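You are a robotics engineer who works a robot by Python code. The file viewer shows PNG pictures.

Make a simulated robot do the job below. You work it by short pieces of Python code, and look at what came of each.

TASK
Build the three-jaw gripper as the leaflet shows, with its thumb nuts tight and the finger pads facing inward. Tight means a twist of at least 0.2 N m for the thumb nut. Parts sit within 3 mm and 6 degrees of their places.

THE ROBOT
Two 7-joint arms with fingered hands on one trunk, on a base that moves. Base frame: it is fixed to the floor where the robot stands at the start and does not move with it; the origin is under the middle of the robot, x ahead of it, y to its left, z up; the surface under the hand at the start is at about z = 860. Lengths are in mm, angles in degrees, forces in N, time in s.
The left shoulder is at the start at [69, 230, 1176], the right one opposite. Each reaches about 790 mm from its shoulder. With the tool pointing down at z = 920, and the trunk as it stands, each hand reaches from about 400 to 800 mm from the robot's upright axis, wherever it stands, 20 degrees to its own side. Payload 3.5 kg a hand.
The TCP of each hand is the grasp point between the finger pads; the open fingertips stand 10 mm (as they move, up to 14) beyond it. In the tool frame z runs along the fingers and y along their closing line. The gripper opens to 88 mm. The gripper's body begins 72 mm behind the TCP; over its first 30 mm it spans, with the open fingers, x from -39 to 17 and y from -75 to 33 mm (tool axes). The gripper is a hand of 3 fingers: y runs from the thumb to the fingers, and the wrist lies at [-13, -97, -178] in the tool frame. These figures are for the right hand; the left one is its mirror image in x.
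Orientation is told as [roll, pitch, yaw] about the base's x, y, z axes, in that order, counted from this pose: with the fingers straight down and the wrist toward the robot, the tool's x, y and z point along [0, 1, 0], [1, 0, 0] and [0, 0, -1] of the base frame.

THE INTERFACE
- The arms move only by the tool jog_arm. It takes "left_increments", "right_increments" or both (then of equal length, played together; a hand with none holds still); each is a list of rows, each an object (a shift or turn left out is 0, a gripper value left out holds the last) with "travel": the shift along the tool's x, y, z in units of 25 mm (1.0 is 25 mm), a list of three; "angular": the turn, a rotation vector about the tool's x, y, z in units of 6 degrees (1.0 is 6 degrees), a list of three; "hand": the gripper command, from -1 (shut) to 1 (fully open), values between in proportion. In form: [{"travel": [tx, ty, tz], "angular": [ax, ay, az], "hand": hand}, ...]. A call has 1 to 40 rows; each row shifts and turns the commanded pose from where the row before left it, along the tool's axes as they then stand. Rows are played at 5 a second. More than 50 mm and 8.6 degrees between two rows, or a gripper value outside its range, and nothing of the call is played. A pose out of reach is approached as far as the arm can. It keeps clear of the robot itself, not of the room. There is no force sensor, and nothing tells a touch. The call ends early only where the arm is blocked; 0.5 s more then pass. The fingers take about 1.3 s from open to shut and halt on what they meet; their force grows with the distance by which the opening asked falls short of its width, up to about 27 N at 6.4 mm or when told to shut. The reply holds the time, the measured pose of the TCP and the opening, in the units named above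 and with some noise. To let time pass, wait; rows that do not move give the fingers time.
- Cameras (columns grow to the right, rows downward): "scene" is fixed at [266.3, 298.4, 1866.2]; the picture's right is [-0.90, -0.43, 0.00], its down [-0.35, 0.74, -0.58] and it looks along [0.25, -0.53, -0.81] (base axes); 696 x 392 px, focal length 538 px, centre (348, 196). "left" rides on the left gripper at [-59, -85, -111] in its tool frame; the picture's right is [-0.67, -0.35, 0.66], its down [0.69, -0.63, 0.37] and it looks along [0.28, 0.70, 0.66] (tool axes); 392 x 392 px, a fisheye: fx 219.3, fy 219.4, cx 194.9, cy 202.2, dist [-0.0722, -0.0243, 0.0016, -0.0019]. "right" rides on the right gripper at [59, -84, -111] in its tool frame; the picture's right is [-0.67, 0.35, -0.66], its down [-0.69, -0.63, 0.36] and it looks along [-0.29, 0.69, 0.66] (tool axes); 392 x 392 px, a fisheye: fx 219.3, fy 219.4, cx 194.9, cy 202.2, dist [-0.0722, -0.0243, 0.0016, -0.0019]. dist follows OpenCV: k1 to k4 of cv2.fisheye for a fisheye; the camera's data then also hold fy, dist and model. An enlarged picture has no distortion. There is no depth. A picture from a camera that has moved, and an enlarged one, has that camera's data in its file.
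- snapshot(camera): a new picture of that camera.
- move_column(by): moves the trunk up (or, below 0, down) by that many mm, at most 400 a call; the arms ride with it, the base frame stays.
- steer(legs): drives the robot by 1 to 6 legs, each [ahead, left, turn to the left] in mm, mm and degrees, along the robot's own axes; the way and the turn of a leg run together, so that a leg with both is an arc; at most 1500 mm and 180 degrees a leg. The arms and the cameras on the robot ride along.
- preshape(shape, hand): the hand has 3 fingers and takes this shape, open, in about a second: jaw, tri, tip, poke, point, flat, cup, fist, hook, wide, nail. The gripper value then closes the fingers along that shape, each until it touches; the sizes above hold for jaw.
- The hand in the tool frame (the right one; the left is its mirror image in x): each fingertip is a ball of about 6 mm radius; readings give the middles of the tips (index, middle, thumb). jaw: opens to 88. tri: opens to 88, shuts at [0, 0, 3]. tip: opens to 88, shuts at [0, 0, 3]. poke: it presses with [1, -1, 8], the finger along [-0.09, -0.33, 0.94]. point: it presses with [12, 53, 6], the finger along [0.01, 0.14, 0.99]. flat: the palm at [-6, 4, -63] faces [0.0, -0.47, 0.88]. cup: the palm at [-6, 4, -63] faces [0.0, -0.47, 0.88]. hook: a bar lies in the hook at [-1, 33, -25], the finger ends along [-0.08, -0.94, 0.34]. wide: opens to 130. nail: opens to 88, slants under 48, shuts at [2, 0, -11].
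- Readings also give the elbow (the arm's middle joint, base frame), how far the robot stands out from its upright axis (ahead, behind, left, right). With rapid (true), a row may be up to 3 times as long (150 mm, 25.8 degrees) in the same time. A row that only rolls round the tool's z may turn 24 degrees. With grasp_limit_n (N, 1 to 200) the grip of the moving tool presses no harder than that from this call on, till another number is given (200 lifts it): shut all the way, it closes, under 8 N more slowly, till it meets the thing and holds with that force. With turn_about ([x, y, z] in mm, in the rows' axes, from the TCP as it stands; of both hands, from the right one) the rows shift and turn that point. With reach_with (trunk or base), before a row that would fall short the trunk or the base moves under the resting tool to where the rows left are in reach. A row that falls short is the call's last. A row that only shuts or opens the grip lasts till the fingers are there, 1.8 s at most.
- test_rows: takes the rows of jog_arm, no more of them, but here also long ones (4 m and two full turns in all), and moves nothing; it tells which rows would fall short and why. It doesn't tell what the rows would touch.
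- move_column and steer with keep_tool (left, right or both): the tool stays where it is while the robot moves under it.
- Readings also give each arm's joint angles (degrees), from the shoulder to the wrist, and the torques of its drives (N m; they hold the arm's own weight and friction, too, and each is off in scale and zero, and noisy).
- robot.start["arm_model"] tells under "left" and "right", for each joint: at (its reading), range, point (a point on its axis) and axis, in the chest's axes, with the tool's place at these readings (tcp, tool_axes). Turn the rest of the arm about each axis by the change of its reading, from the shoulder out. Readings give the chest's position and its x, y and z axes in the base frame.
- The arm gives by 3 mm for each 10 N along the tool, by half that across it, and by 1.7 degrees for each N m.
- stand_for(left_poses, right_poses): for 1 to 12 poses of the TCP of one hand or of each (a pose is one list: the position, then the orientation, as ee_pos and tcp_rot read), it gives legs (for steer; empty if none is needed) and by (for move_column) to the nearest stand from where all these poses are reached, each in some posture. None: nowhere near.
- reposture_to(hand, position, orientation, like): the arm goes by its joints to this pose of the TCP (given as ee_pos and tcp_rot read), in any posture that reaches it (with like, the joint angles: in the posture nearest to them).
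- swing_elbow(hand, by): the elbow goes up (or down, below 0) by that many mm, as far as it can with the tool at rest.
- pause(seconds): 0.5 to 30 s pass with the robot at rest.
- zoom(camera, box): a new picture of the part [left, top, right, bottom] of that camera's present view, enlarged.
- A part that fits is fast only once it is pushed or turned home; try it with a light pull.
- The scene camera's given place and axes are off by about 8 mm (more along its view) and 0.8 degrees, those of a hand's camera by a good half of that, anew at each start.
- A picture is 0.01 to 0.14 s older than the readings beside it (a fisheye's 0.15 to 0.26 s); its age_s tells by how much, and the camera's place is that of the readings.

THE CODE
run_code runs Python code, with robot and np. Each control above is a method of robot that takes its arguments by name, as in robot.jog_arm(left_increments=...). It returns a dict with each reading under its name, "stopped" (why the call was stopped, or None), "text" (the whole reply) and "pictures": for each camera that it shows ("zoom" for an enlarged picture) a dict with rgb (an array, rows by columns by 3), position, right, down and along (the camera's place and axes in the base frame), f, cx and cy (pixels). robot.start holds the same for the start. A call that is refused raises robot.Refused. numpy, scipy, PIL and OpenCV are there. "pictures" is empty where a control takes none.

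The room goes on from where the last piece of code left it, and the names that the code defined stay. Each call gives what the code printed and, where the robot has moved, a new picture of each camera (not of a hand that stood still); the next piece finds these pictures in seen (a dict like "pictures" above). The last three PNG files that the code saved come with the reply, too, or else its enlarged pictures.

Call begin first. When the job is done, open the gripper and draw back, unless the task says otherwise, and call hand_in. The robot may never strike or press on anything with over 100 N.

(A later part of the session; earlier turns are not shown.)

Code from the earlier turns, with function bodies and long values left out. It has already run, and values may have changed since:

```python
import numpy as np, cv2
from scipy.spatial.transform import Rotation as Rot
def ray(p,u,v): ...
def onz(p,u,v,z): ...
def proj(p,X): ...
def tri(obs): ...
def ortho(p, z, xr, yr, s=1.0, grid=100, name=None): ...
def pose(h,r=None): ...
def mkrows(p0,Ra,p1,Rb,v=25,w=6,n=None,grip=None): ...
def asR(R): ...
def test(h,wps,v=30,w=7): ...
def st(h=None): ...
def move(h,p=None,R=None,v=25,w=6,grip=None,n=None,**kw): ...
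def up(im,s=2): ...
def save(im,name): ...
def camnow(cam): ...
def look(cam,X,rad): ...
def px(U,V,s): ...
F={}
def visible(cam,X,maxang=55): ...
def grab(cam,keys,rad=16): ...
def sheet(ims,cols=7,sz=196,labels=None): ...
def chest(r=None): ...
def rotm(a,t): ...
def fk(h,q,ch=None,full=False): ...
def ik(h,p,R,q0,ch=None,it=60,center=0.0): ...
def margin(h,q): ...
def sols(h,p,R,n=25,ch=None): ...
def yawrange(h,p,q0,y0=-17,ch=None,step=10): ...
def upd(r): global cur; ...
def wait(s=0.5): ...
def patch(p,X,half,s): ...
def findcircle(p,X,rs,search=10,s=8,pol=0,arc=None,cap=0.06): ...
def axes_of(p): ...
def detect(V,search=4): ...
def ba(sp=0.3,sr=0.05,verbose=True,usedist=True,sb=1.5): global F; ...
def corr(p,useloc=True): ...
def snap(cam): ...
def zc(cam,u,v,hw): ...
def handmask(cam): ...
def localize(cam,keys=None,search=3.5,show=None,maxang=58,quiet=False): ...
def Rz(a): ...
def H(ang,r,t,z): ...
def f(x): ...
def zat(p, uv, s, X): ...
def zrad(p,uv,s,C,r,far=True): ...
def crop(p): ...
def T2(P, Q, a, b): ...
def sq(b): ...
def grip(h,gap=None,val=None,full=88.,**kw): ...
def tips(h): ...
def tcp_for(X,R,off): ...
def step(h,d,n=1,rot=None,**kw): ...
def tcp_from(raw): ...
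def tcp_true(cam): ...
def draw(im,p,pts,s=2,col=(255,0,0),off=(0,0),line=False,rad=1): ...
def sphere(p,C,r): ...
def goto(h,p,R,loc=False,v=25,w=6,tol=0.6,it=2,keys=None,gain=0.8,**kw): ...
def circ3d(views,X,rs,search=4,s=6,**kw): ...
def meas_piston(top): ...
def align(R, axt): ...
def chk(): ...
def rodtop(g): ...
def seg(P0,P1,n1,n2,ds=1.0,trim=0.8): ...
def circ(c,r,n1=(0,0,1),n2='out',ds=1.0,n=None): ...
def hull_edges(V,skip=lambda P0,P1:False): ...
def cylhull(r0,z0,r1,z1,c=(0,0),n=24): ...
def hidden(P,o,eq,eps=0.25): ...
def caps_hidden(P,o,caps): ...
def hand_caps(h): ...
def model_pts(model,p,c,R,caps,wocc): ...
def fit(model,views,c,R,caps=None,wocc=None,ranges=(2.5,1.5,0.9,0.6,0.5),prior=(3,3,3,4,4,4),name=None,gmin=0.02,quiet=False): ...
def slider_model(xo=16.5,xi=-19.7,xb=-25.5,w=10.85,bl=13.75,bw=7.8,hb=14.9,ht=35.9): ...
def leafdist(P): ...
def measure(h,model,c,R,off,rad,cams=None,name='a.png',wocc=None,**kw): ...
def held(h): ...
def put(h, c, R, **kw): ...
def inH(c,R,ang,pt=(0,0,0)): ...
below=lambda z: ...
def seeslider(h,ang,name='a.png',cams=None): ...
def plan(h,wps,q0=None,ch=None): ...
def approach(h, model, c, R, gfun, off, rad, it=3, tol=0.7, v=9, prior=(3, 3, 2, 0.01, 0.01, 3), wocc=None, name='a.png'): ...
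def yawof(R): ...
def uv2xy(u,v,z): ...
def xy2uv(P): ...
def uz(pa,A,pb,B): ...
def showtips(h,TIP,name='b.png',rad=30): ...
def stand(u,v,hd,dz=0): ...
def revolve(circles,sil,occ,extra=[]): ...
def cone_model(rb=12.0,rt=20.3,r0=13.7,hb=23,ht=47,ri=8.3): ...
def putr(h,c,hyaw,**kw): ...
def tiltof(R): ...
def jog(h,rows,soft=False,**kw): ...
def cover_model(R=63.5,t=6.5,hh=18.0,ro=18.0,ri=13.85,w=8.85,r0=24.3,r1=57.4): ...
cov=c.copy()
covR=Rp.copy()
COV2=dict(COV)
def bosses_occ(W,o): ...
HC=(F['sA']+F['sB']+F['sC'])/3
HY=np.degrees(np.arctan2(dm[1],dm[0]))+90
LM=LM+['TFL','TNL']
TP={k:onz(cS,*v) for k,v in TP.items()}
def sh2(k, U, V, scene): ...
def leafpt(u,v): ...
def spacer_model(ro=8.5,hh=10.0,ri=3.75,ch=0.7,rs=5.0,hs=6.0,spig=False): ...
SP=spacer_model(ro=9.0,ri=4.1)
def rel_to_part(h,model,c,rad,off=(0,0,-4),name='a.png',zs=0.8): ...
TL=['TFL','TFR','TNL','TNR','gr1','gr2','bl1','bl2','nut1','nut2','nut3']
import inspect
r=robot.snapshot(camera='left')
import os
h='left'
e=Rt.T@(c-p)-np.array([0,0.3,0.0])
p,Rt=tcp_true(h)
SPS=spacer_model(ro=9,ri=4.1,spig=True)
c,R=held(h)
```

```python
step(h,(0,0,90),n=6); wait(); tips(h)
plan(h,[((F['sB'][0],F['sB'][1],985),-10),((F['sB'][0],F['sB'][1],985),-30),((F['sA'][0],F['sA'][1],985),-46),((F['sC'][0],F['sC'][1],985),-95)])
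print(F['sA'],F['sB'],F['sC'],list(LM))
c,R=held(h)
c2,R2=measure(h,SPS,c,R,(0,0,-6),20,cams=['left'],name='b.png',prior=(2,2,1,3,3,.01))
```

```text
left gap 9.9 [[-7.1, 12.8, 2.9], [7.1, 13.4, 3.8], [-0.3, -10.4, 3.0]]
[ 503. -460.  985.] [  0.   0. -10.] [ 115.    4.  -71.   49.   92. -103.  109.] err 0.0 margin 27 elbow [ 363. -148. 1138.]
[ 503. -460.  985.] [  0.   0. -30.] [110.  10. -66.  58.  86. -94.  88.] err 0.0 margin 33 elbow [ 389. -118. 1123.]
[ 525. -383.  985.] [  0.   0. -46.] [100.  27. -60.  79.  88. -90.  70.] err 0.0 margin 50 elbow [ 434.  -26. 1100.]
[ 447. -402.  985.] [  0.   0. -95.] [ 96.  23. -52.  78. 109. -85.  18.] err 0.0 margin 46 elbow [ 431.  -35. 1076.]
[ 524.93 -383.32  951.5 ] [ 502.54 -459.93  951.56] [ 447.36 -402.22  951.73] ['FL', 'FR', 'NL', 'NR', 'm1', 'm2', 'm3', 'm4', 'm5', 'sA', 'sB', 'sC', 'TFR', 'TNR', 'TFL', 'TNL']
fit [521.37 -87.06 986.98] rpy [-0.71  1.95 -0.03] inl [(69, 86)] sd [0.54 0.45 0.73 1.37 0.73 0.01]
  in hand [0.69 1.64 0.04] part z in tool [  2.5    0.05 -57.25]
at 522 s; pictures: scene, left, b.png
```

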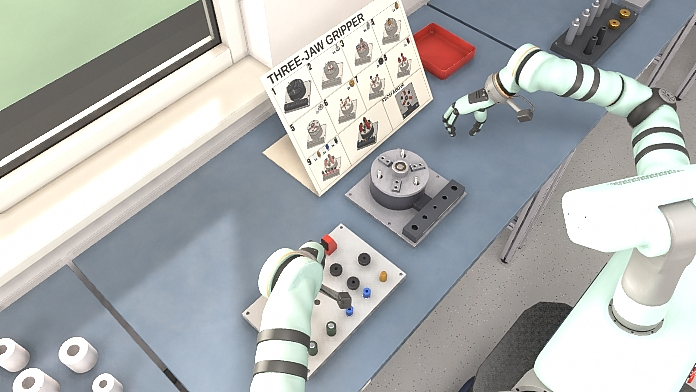

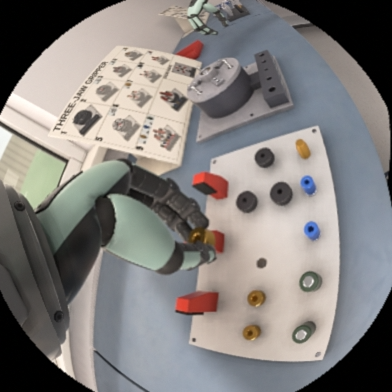

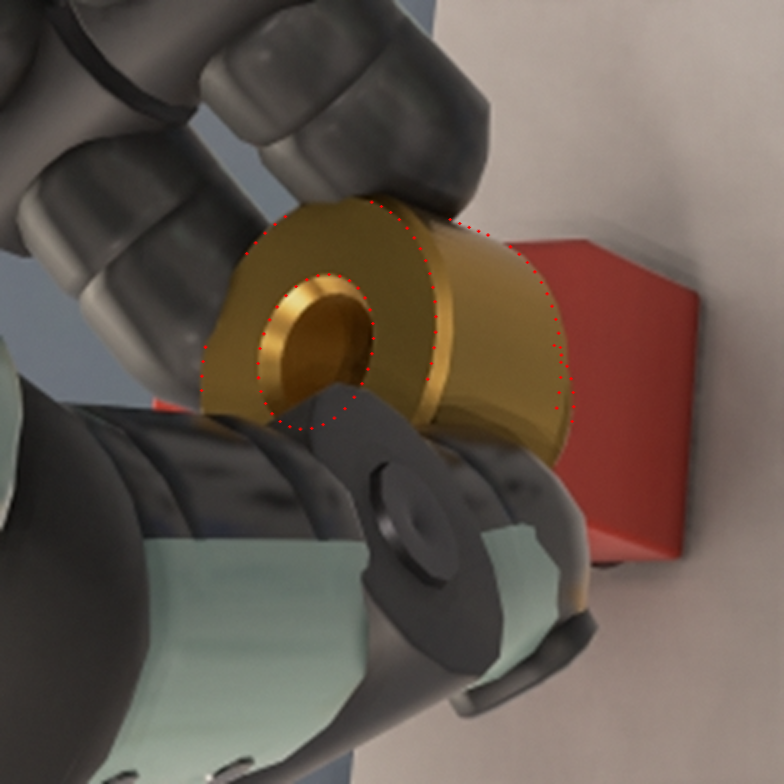

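```python
sA=F['sA']
putr(h,(sA[0],sA[1],985),-46,it=1); wait()
localize('left'); localize('right')
putr(h,(sA[0],sA[1],972),-46,loc=True,it=2); wait()
localize('left'); localize('right')
c,R=held(h)
c2,R2=measure(h,SPS,c,R,(0,0,-12),24,cams=['left','right'],name='b.png',prior=(2,2,1,3,3,.01))
print('bottom',c2+R2@[0,0,-16]-sA)
```

```text
left at [ 522.6  -379.01  986.63] [  2.61  -0.07 -46.23] err [-0.69  3.61  1.62] q [109.5, 31.8, -75.1, 81.4, 93.7, -79.5, 71.3]
loc left ['FL', 'NL', 'NR', 'm1', 'm2', 'm3', 'm4', 'm5', 'sB', 'sC', 'TFR'] rot [0.02 0.01 0.04] shift [-1.12 -0.14  2.17] res 0.08
loc right ['FR', 'NR', 'm1', 'm2', 'm3', 'm4', 'm5', 'sA', 'sB', 'sC'] rot [0.03 0.01 0.01] shift [-0.14  0.4  -0.07] res 0.17
left at [ 523.18 -381.66  971.92] [  2.59   0.02 -45.75] err [-0.12  0.97 -0.09] q [108.2, 31.1, -75.8, 81.6, 91.6, -78.5, 72.4]
loc left ['FL', 'NL', 'NR', 'm1', 'm2', 'm3', 'm4', 'sB', 'sC', 'TFR'] rot [-0.01  0.06  0.03] shift [-1.95  1.1   1.67] res 0.08
loc right ['FR', 'NR', 'm1', 'm2', 'm3', 'm4', 'm5', 'sA', 'sB', 'sC'] rot [0.02 0.01 0.01] shift [-0.2   0.64  0.1 ] res 0.14
fit [ 524.88 -382.31  971.42] rpy [-0.57 -1.07 24.18] inl [(67, 82), (83, 114)] sd [0.14 0.09 0.1  0.64 0.55 0.01]
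  in hand [0.79 1.64 0.59] part z in tool [  1.78  -0.93 -57.27]
bottom [0.29 1.   3.93]
at 528 s; pictures: scene, left, b.png
```

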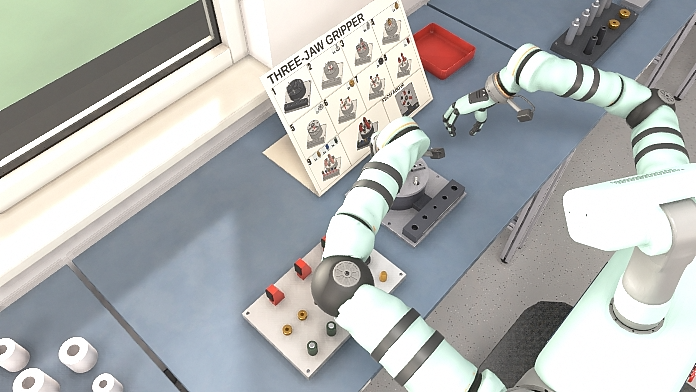

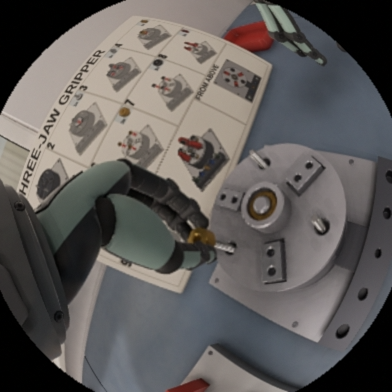

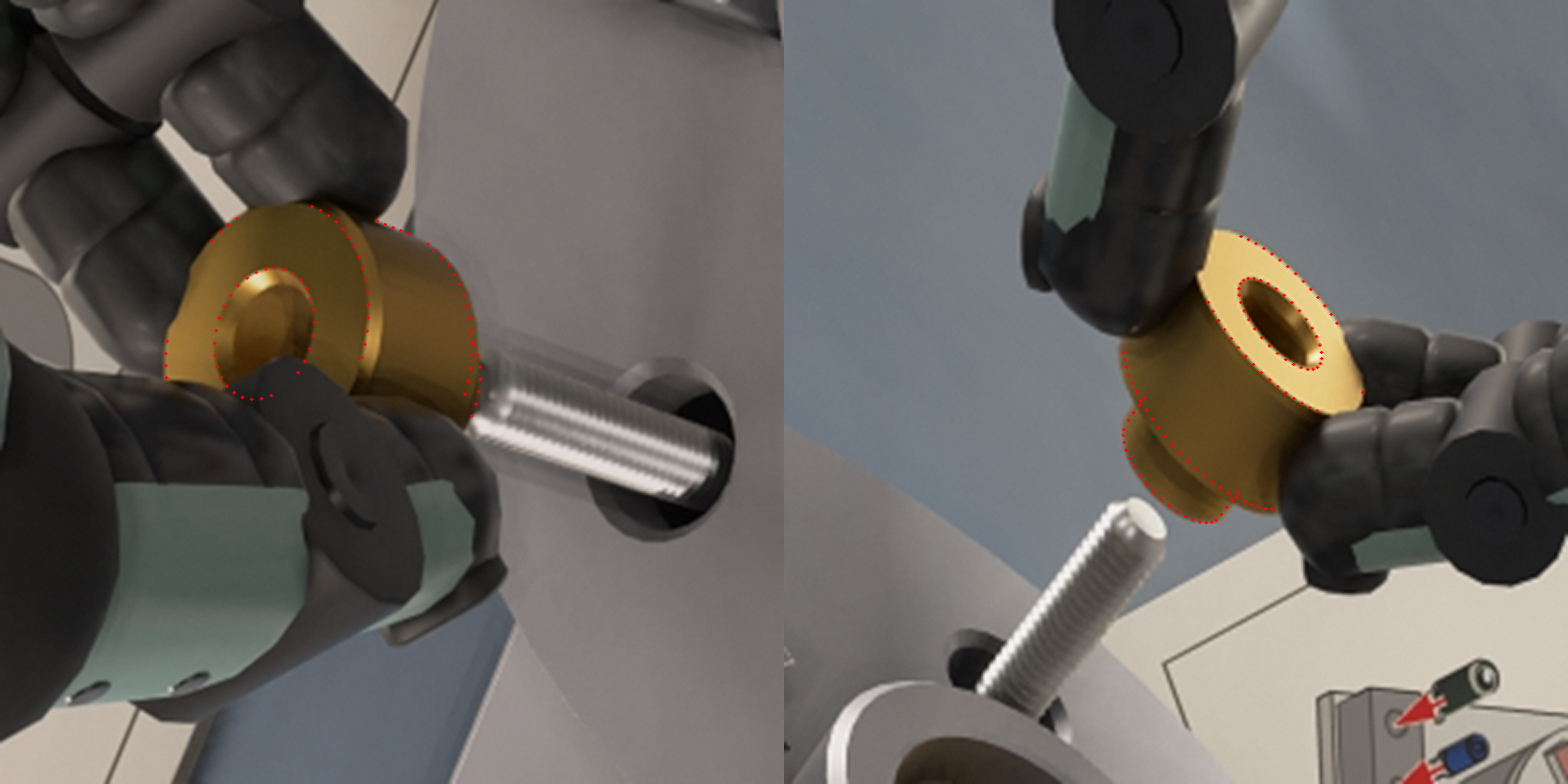

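```python
def spchk(s,cams=('left','right'),name='b.png'):
    for k in cams: localize(k,quiet=True)
    c,R=held(h)
    c2,R2=measure(h,SPS,c,R,(0,0,-10),24,cams=list(cams),name=name,prior=(2,2,1.5,3,3,.01),wocc=below(930.8))
    b=c2+R2@[0,0,-16]-s; print('bottom',b,'top z',c2[2]); return b,c2,R2
step(h,(-0.3,-1.0,-1.5)); wait()
b,c2,R2=spchk(sA)
if np.linalg.norm(b[:2])<0.7:
    step(h,(-b[0]*.5,-b[1]*.5,-7),n=3); wait()
    b,c2,R2=spchk(sA)
```

```text
fit [ 524.89 -384.08  968.63] rpy [-0.52 -1.11 24.19] inl [(67, 82), (84, 112)] sd [0.14 0.09 0.1  0.62 0.55 0.01]
  in hand [0.81 1.62 0.57] part z in tool [  1.7   -0.91 -57.27]
bottom [ 0.29 -0.76  1.14] top z 968.629787244726
at 529 s; pictures: scene, b.png
```

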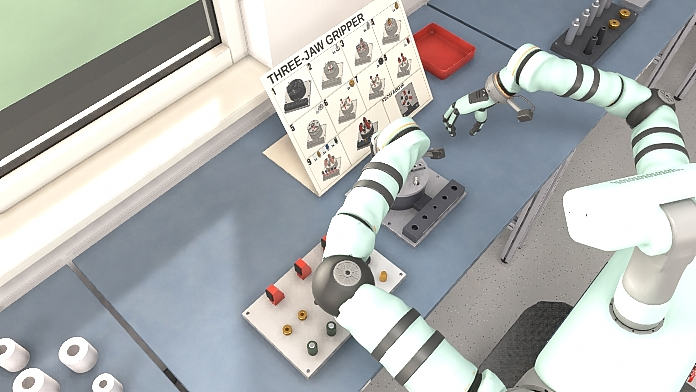

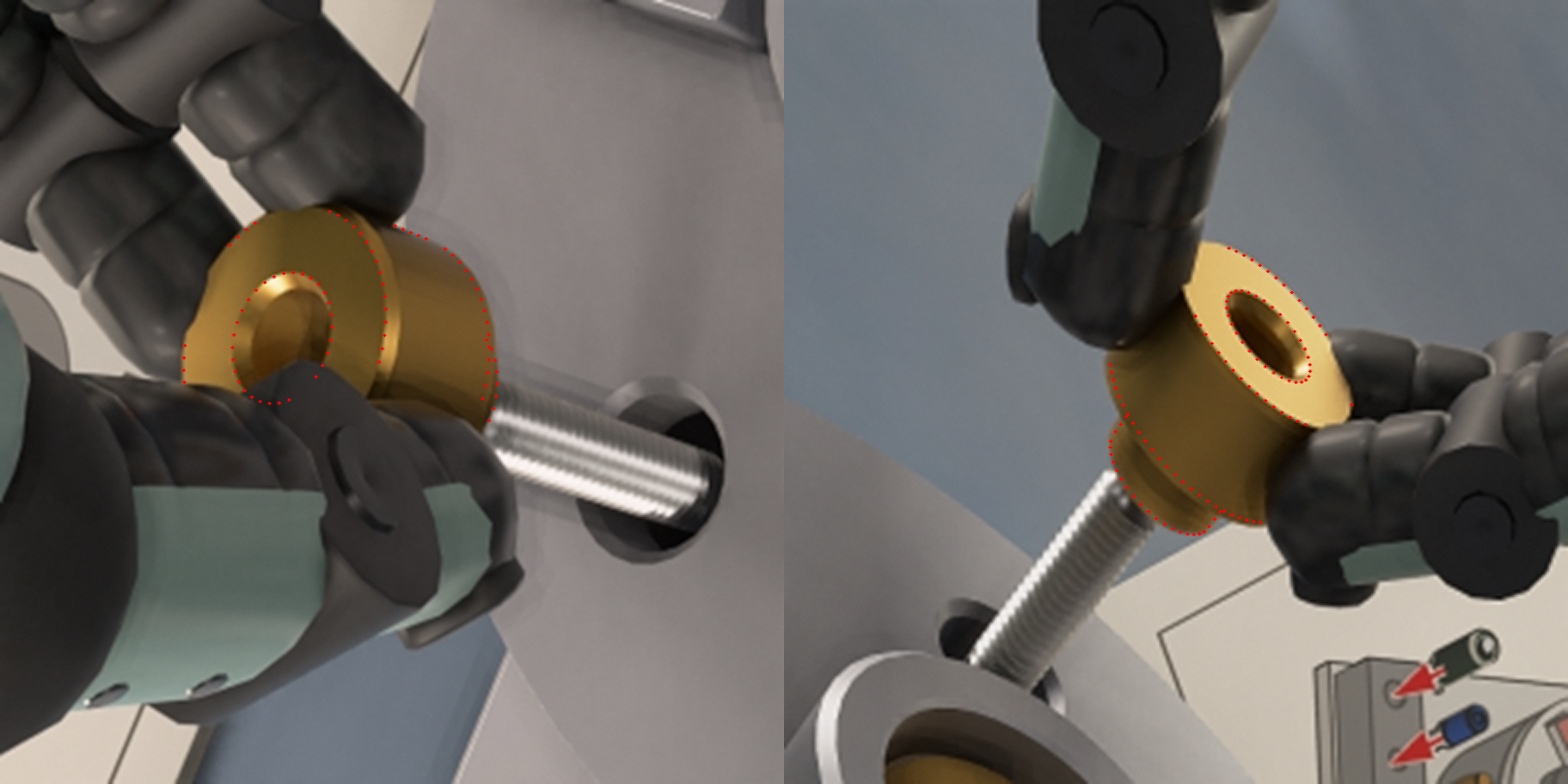

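```python
step(h,(-0.2,0.5,-7),n=3); wait()
b,c2,R2=spchk(sA)
```

```text
fit [ 524.53 -383.19  961.04] rpy [-0.35 -1.38 24.18] inl [(65, 83), (84, 114)] sd [0.14 0.09 0.1  0.66 0.55 0.01]
  in hand [0.76 1.59 0.52] part z in tool [  1.44  -0.84 -57.28]
bottom [-0.01  0.21 -6.45] top z 961.0378147650875
at 531 s; pictures: scene, left, b.png
```

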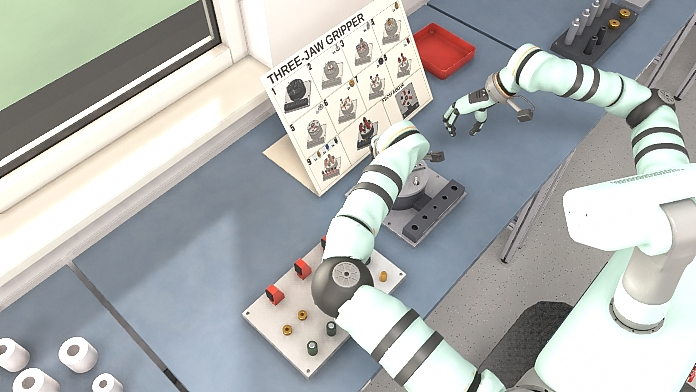

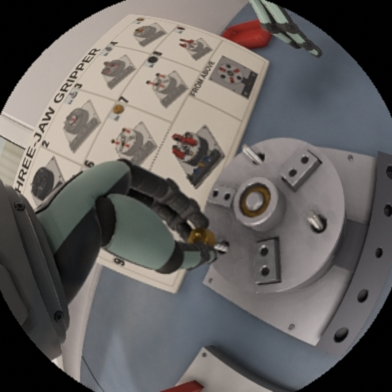

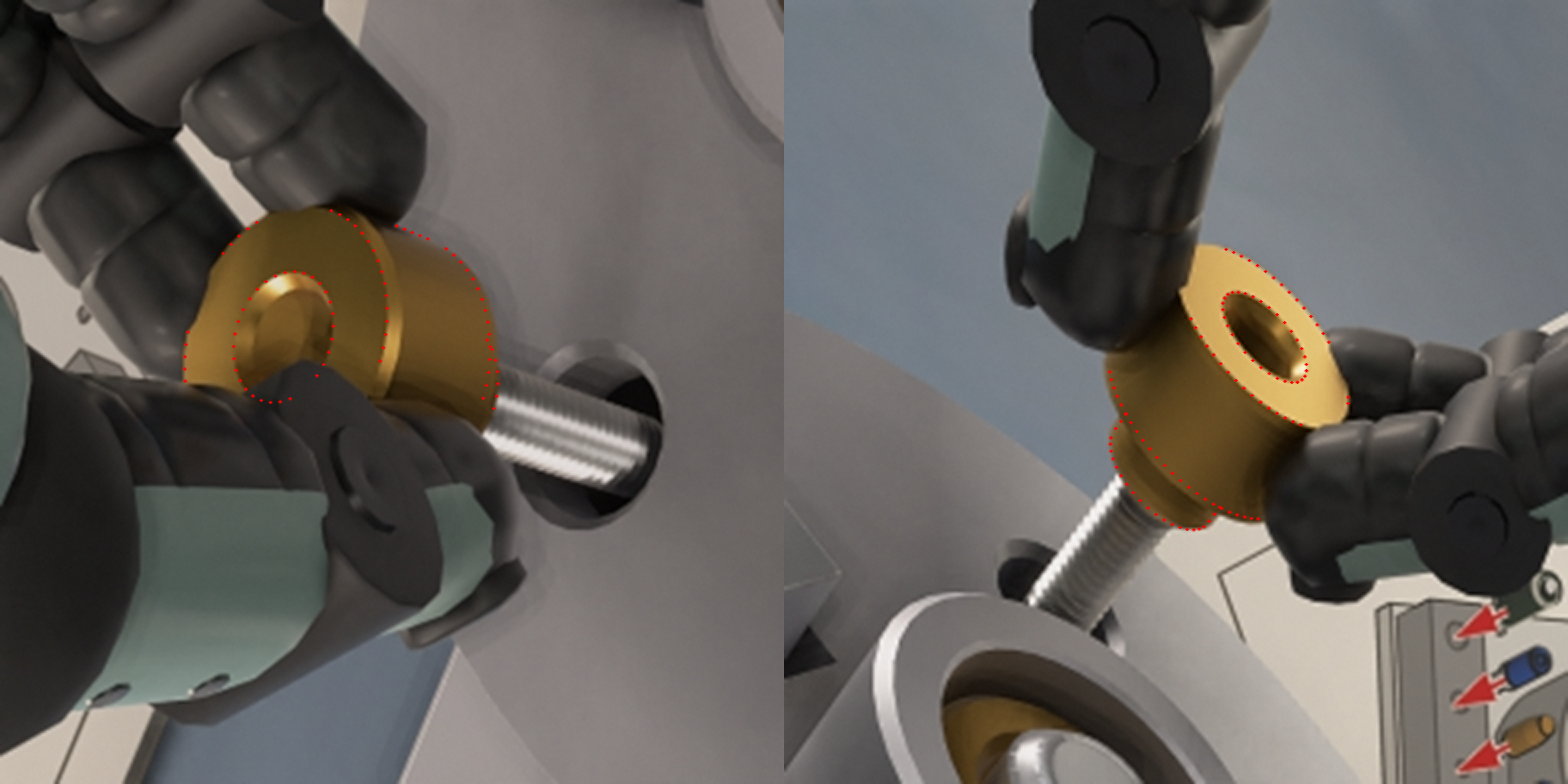

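```python
step(h,(0,0,-13),n=4); wait()
b,c2,R2=spchk(sA,name='a.png')
step(h,(-b[0]*.5,-b[1]*.5,942.6-c2[2]),n=3); wait()
b,c2,R2=spchk(sA); st(h)
```

```text
fit [ 524.1  -383.48  948.63] rpy [-0.64 -1.12 24.17] inl [(70, 94), (92, 123)] sd [0.14 0.08 0.11 0.64 0.6  0.01]
  in hand [0.77 1.43 0.53] part z in tool [  1.74  -1.05 -57.26]
bottom [ -0.47  -0.2  -18.86] top z 948.6271669796857
fit [ 524.06 -383.55  944.45] rpy [-1.46 -0.09 24.22] inl [(41, 56), (39, 66)] sd [0.23 0.15 0.18 1.36 1.11 0.01]
  in hand [ 0.44  2.13 -1.04] part z in tool [  3.01  -1.46 -57.2 ]
bottom [ -0.68  -0.58 -23.04] top z 944.4525577846883
left [522.4, -381.2, 942.9] [2.6, 0.1, -45.7] gap 9.0 q [105.5, 30.1, -77.0, 82.3, 87.7, -76.5, 73.5] elb [430.9, -21.0, 1130.5] chest [15.6, -150.3, 1088.1]
at 534 s; pictures: scene, left, a.png, b.png
```

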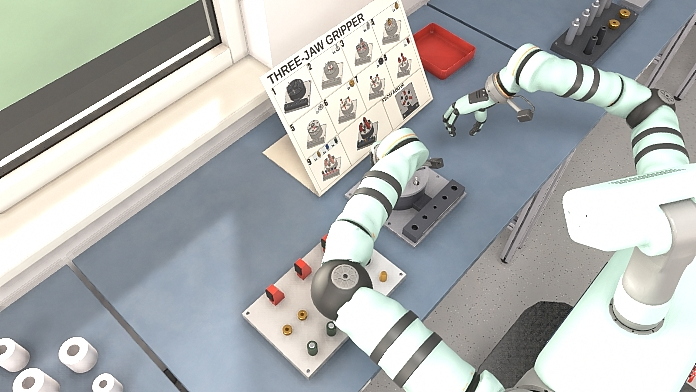

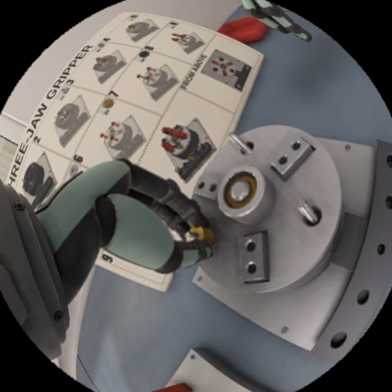

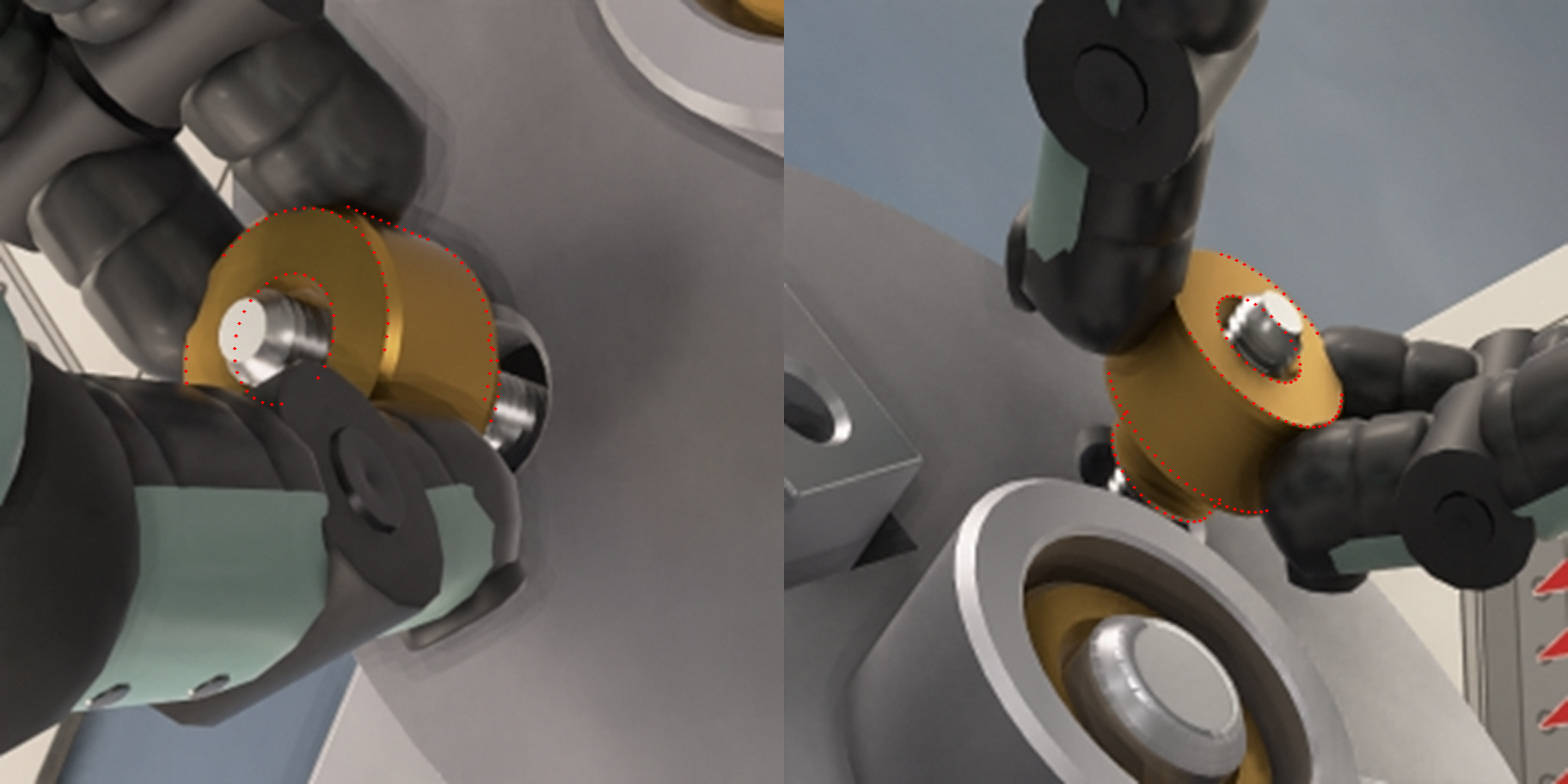

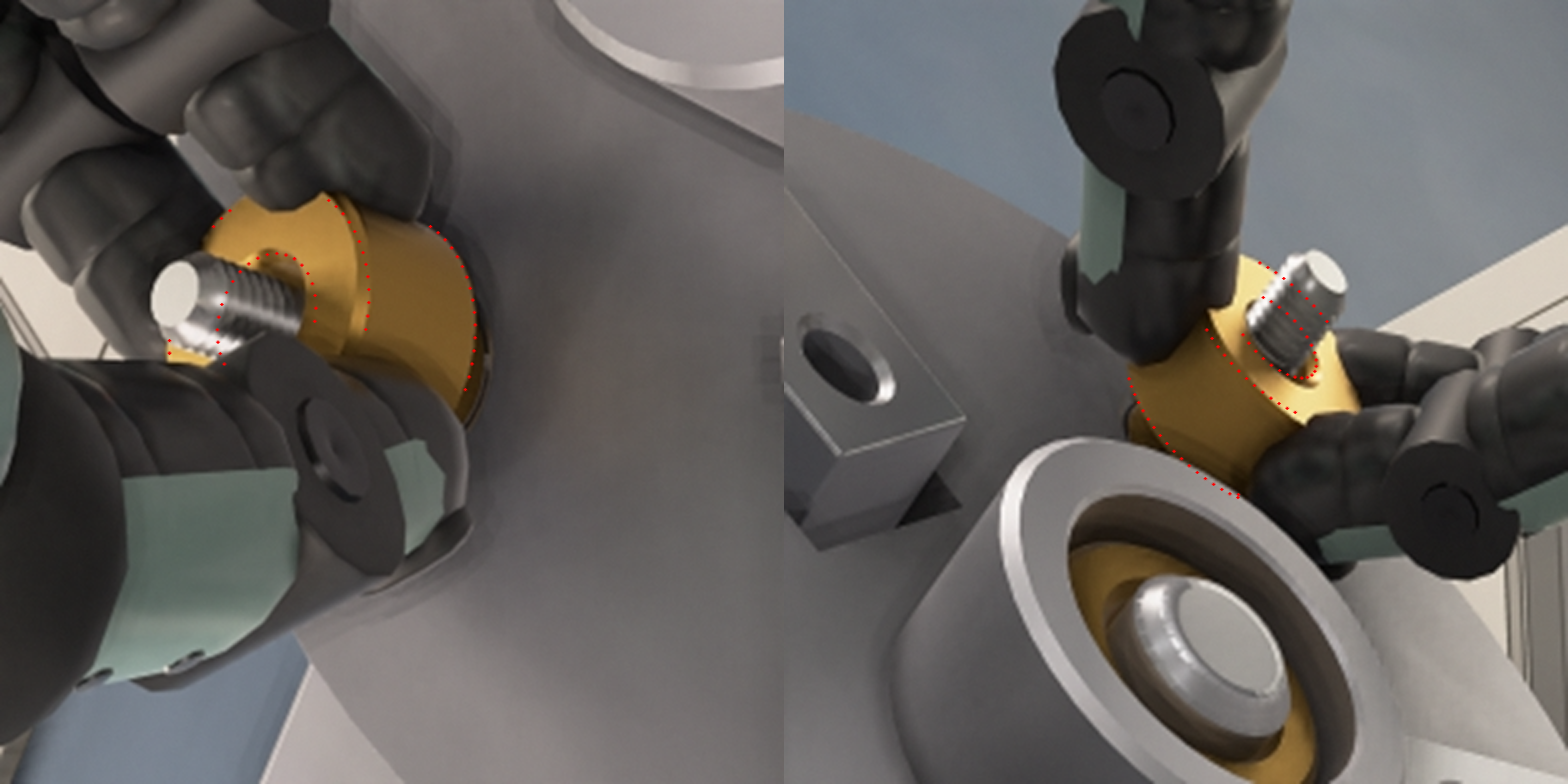

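```python
def covchk(cams=('left','right'),name='a.png'):
    global COVP
    for k in cams: localize(k,quiet=True)
    vs=[look(k,(HC[0],HC[1],935),62) for k in cams]
    caps=hand_caps('left')+hand_caps('right')
    c,R=fit(COV2,vs,COVP[0],COVP[1],caps=caps,wocc=bosses_occ,prior=(2,2,1,1,1,2),ranges=(1.5,1,.6,.5),name=name)
    COVP=(c,R); print('cover off',c[:2]-HC[:2],'yaw',yawof(R)); return c,R
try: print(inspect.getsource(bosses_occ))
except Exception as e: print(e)
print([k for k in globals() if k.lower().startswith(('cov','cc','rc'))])
print(COV2['E'][:,2].min(),COV2['E'][:,2].max(),len(COV2['E']))
E=COV2['E']; import collections
print(collections.Counter([(round(float(np.hypot(a,b))),round(float(z),1)) for a,b,z in E[:,:3]]).most_common(30))
```

```text
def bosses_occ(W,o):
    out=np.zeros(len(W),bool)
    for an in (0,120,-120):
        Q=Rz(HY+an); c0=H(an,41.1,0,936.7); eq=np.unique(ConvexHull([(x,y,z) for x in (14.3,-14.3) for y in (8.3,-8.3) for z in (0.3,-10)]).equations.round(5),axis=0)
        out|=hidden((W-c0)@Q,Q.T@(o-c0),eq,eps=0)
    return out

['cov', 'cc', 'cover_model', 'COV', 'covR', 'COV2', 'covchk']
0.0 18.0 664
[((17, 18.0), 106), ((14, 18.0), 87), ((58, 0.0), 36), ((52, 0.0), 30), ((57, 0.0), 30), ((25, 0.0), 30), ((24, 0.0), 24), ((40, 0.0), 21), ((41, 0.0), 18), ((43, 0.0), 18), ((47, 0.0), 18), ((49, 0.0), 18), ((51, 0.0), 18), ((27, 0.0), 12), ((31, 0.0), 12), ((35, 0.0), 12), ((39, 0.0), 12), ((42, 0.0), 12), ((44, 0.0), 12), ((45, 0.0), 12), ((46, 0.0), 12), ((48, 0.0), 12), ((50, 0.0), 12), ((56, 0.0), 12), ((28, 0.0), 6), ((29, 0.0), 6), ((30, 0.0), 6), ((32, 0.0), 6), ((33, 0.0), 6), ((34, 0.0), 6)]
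at 534 s; pictures: none, as the robot has not moved
```

```python
print(cov,Rot.from_matrix(covR).as_euler('xyz',degrees=True))
COVP=(np.array(cov),np.array(covR))
covchk()
```

```text
[768.47  -0.55 868.86] [  0.   -0.  -58.3]
fit [768.47  -0.55 868.86] rpy [  0.   -0.  -58.3] inl [(0, 621), (0, 569)] sd [2. 2. 1. 1. 1. 2.]
cover off [276.86 414.61] yaw -58.29913047313826
at 534 s; pictures: a.png
```

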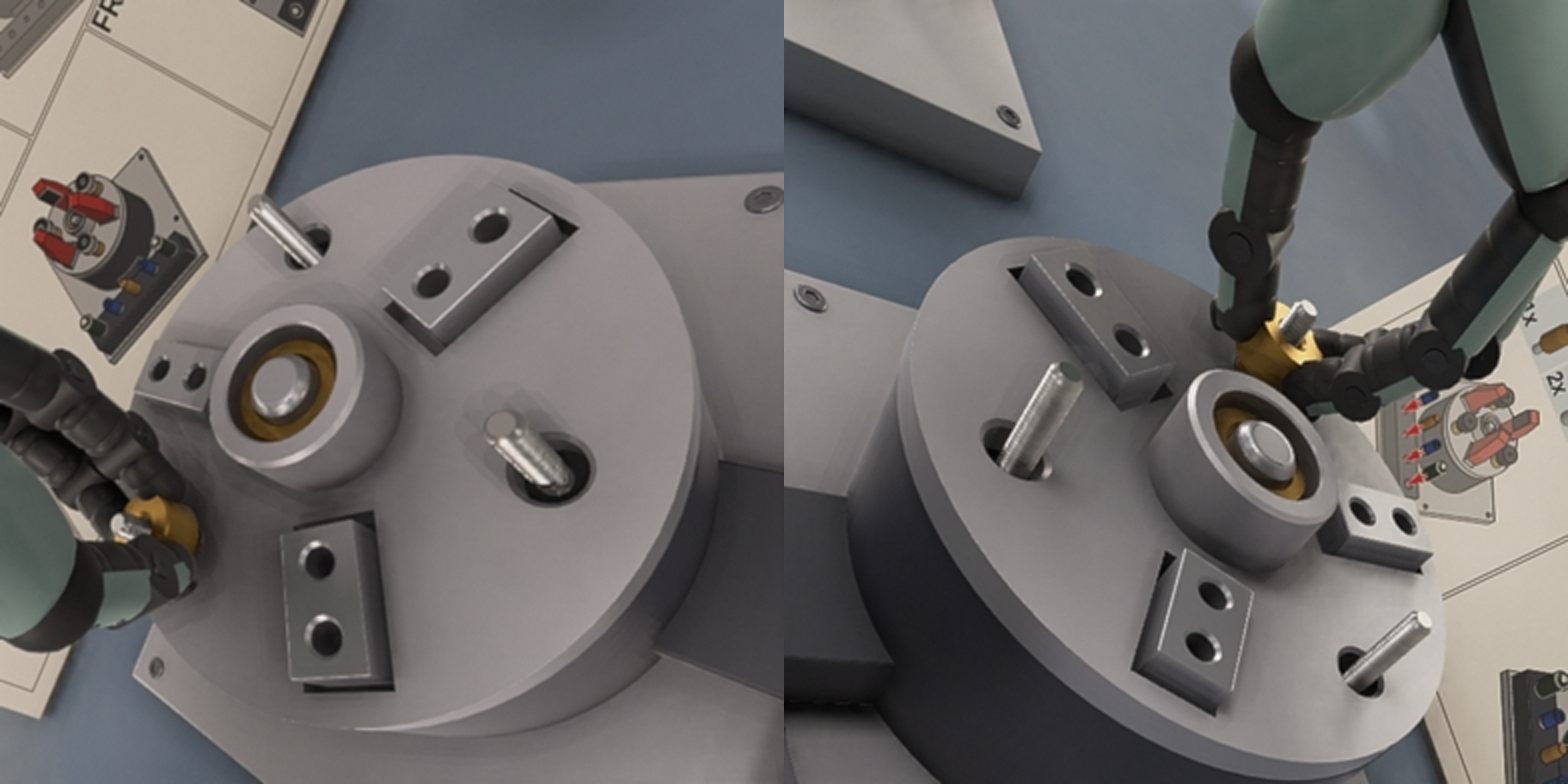

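```python
E=COV2['E']; m=(np.abs(E[:,2])<0.1)&(np.abs(np.hypot(E[:,0],E[:,1])-24.5)<1); print(np.unique(np.round(np.degrees(np.arctan2(E[m,1],E[m,0]))/30)*30))
COVP=(np.array([490.1,-415.2,930.6]),Rz(HY))
covchk()
```

```text
[-150. -120.  -90.  -30.    0.   30.   90.  120.  150.]
fit [ 490.43 -415.01  930.59] rpy [ -0.39  -0.07 -16.93] inl [(247, 487), (356, 519)] sd [0.06 0.04 0.06 0.11 0.1  0.07]
cover off [-1.19  0.15] yaw -16.92505598962419
at 534 s; pictures: a.png
```

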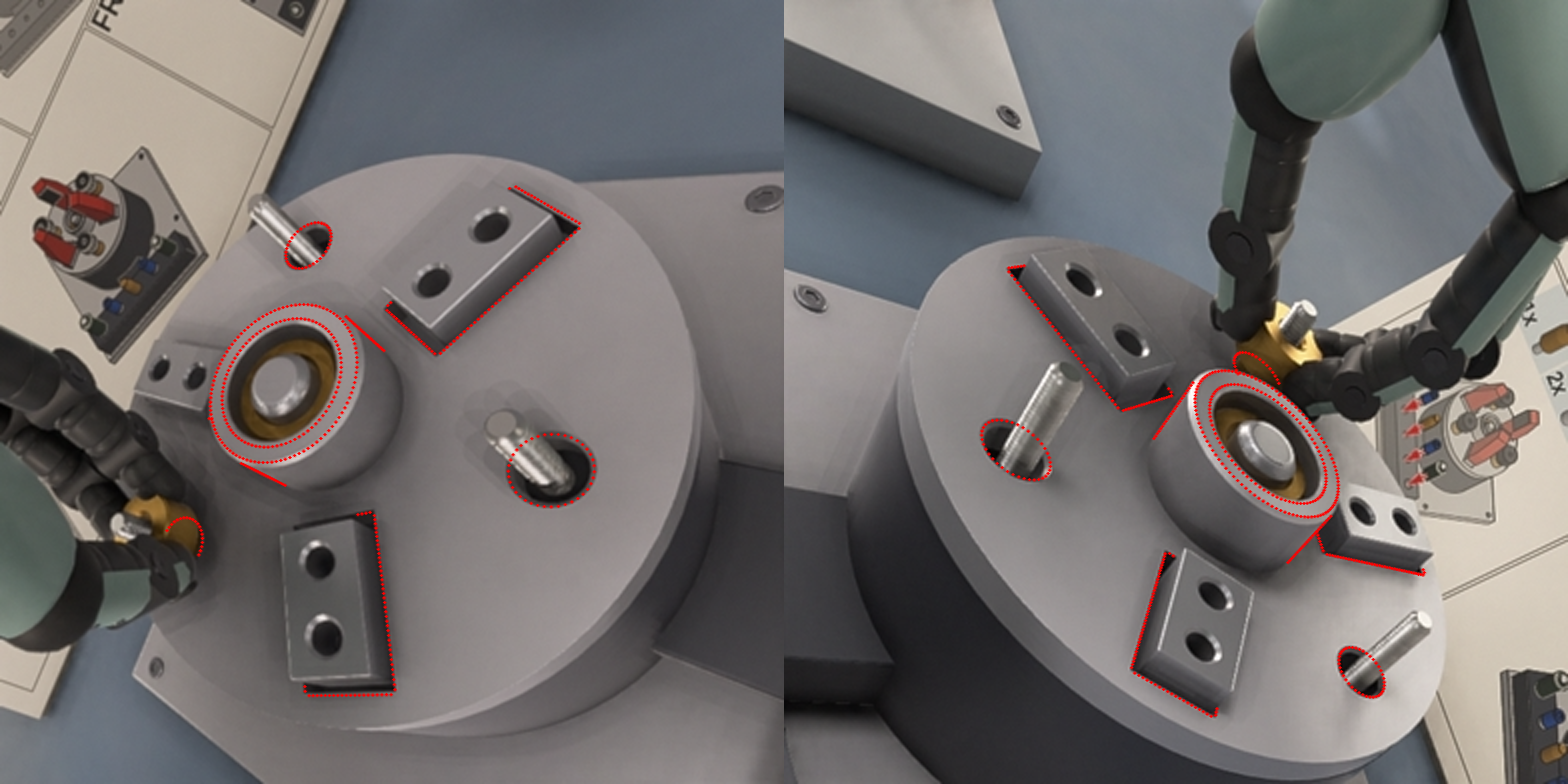

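```python
step(h,(1.0,0.6,-0.8)); wait()
b,c2,R2=spchk(sA,name='a.png')
grip(h,24,grasp_limit_n=8); wait()
def spseat(s,cams=('left','right'),name='b.png',z=941.5):
    for k in cams: localize(k,quiet=True)
    vs=[look(k,(s[0],s[1],938),22) for k in cams]
    best=None
    for z0 in (940.6,942.5,944.5):
        c,R=fit(SP,vs,np.array([s[0],s[1],z0]),np.eye(3),caps=hand_caps('left')+hand_caps('right'),prior=(1,1,2,2,2,.01),ranges=(1.5,1,.6,.5),quiet=True)
        n=sum(i[0] for i in fit.info)
        if best is None or n>best[0]: best=(n,c,R)
    c,R=fit(SP,vs,best[1],best[2],caps=hand_caps('left')+hand_caps('right'),prior=(1,1,2,2,2,.01),ranges=(.6,.5),name=name)
    print('spacer off',c[:2]-s[:2],'top',c[2]); return c,R
spseat(sA);
```

```text
fit [ 524.53 -382.96  944.18] rpy [-1.36  0.65 24.15] inl [(29, 37), (32, 53)] sd [0.26 0.15 0.19 1.66 1.62 0.01]
  in hand [ 0.51  1.92 -1.83] part z in tool [  3.65  -1.09 -57.17]
bottom [ -0.41  -0.06 -23.31] top z 944.1818953371283
left gap 25.2 [[-6.9, 18.0, 3.0], [6.5, 16.3, 3.0], [-0.3, -17.9, 2.0]]
fit [ 525.29 -383.78  940.61] rpy [ 0.02 -0.4   0.  ] inl [(124, 137), (117, 152)] sd [0.12 0.05 0.1  0.59 0.6  0.01]
spacer off [ 0.36 -0.46] top 940.6126764389904
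at 537 s; pictures: scene, left, a.png, b.png
```

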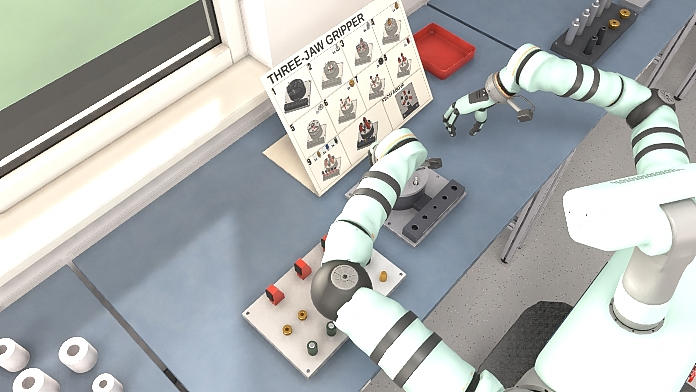

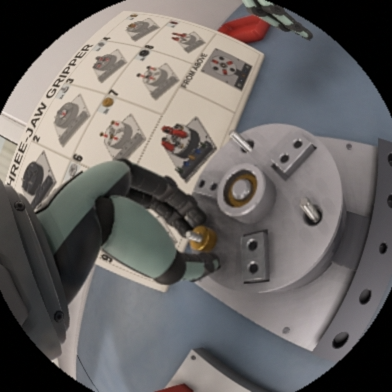

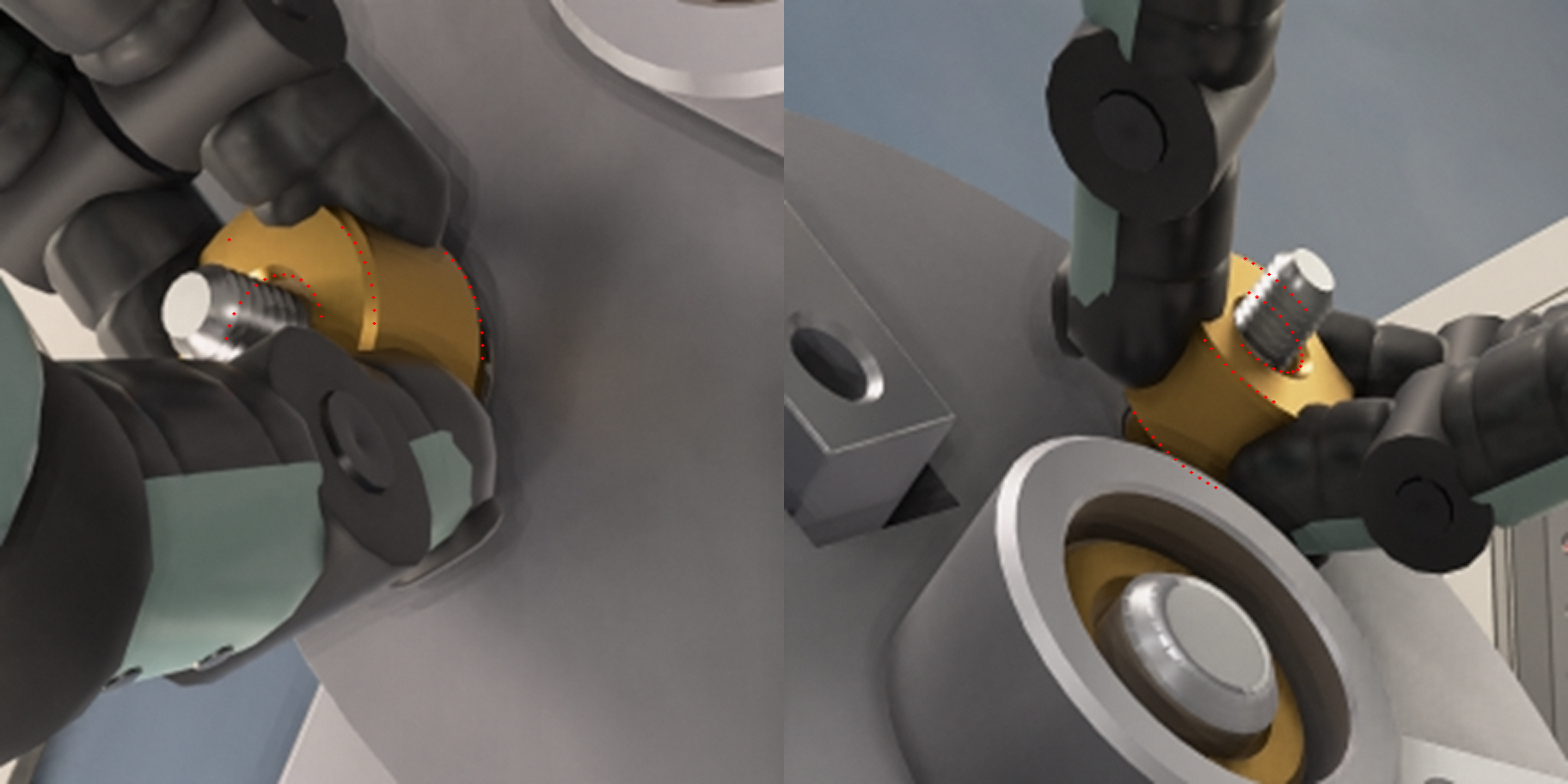

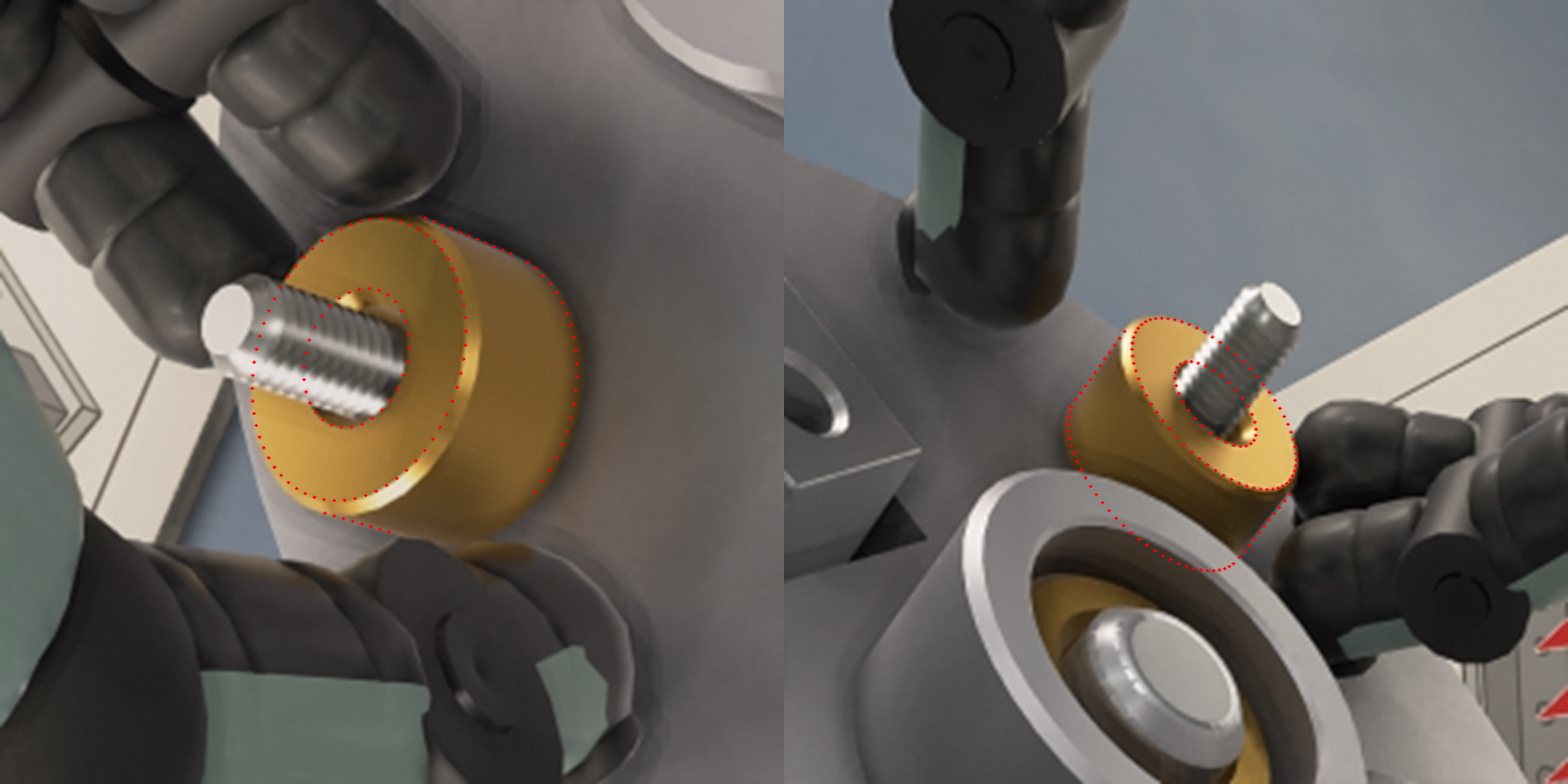

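```python
step(h,(0,0,45),n=4); wait()
covchk(name='c.png')
def pick_spacer(key,yaw=-70):
    c=TP[key].copy()
    grip(h,30)
    p,_=pose(h)
    goto(h,(c[0],c[1],max(p[2],975)),yaw,it=1)
    goto(h,(c[0],c[1],912),yaw,it=1); wait()
    localize(h,keys=TL)
    c=rel_to_part(h,SP,c,22)
    gf=lambda c,R:(c+np.array([0,0,9.0])-asR(yaw)@np.array([0.3,1.0,0]),asR(yaw))
    c,_=approach(h,SP,c,np.eye(3),gf,(0,0,-4),22,it=2,prior=(2,2,.8,.01,.01,.01))
    gf=lambda c,R:(c+np.array([0,0,0.1])-asR(yaw)@np.array([0.3,1.0,0]),asR(yaw))
    c,_=approach(h,SP,c,np.eye(3),gf,(0,0,-4),22,it=2,prior=(2,2,.8,.01,.01,.01),tol=0.9)
    p,Rt=tcp_true(h); print('in tool',Rt.T@(c-p)); return c
c=pick_spacer('sp2')
```

```text
fit [ 491.43 -414.94  930.52] rpy [ -0.41  -0.01 -17.49] inl [(245, 510), (318, 495)] sd [0.06 0.04 0.06 0.11 0.1  0.07]
cover off [-0.19  0.22] yaw -17.48610009819751
left gap 29.5 [[-7.7, 21.2, 4.0], [7.1, 20.8, 3.1], [-0.1, -22.1, 2.4]]
left at [530.47 -48.03 986.65] [  0.04  -0.07 -69.85] err [-0.96 -1.49  0.15] q [78.6, 90.6, -55.7, 112.7, 126.4, -65.3, 5.5]
left at [528.98 -46.09 911.37] [ -0.03  -0.27 -70.22] err [-2.45  0.45 -0.63] q [70.5, 89.7, -57.3, 115.1, 117.5, -55.6, 1.5]
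loc left ['TFR', 'TNL', 'TNR', 'gr1', 'gr2', 'bl1', 'bl2', 'nut2'] rot [ 0.04 -0.06 -0.09] shift [-2.82  0.94  1.39] res 0.3
fit [531.18 -46.31 888.36] rpy [0. 0. 0.] inl [(93, 115)] sd [0.41 0.32 0.62 0.01 0.01 0.01]
  approach err [  3.13   0.38 -14.12]
  approach err [-1.81 -0.71  0.22]
  approach err [-0.14  0.88 -0.16]
  part [531.97 -46.25 889.23] [0. 0. 0.] [(116, 135)]
  approach err [-0.14  0.88 -9.06]
  approach err [-1.53  0.34 -0.  ]
  approach err [ 0.56 -0.7  -0.36]
  part [531.82 -46.07 889.7 ] [0. 0. 0.] [(130, 150)]
in tool [0.58 1.85 0.45]
at 550 s; pictures: scene, left, c.png, a.png
```

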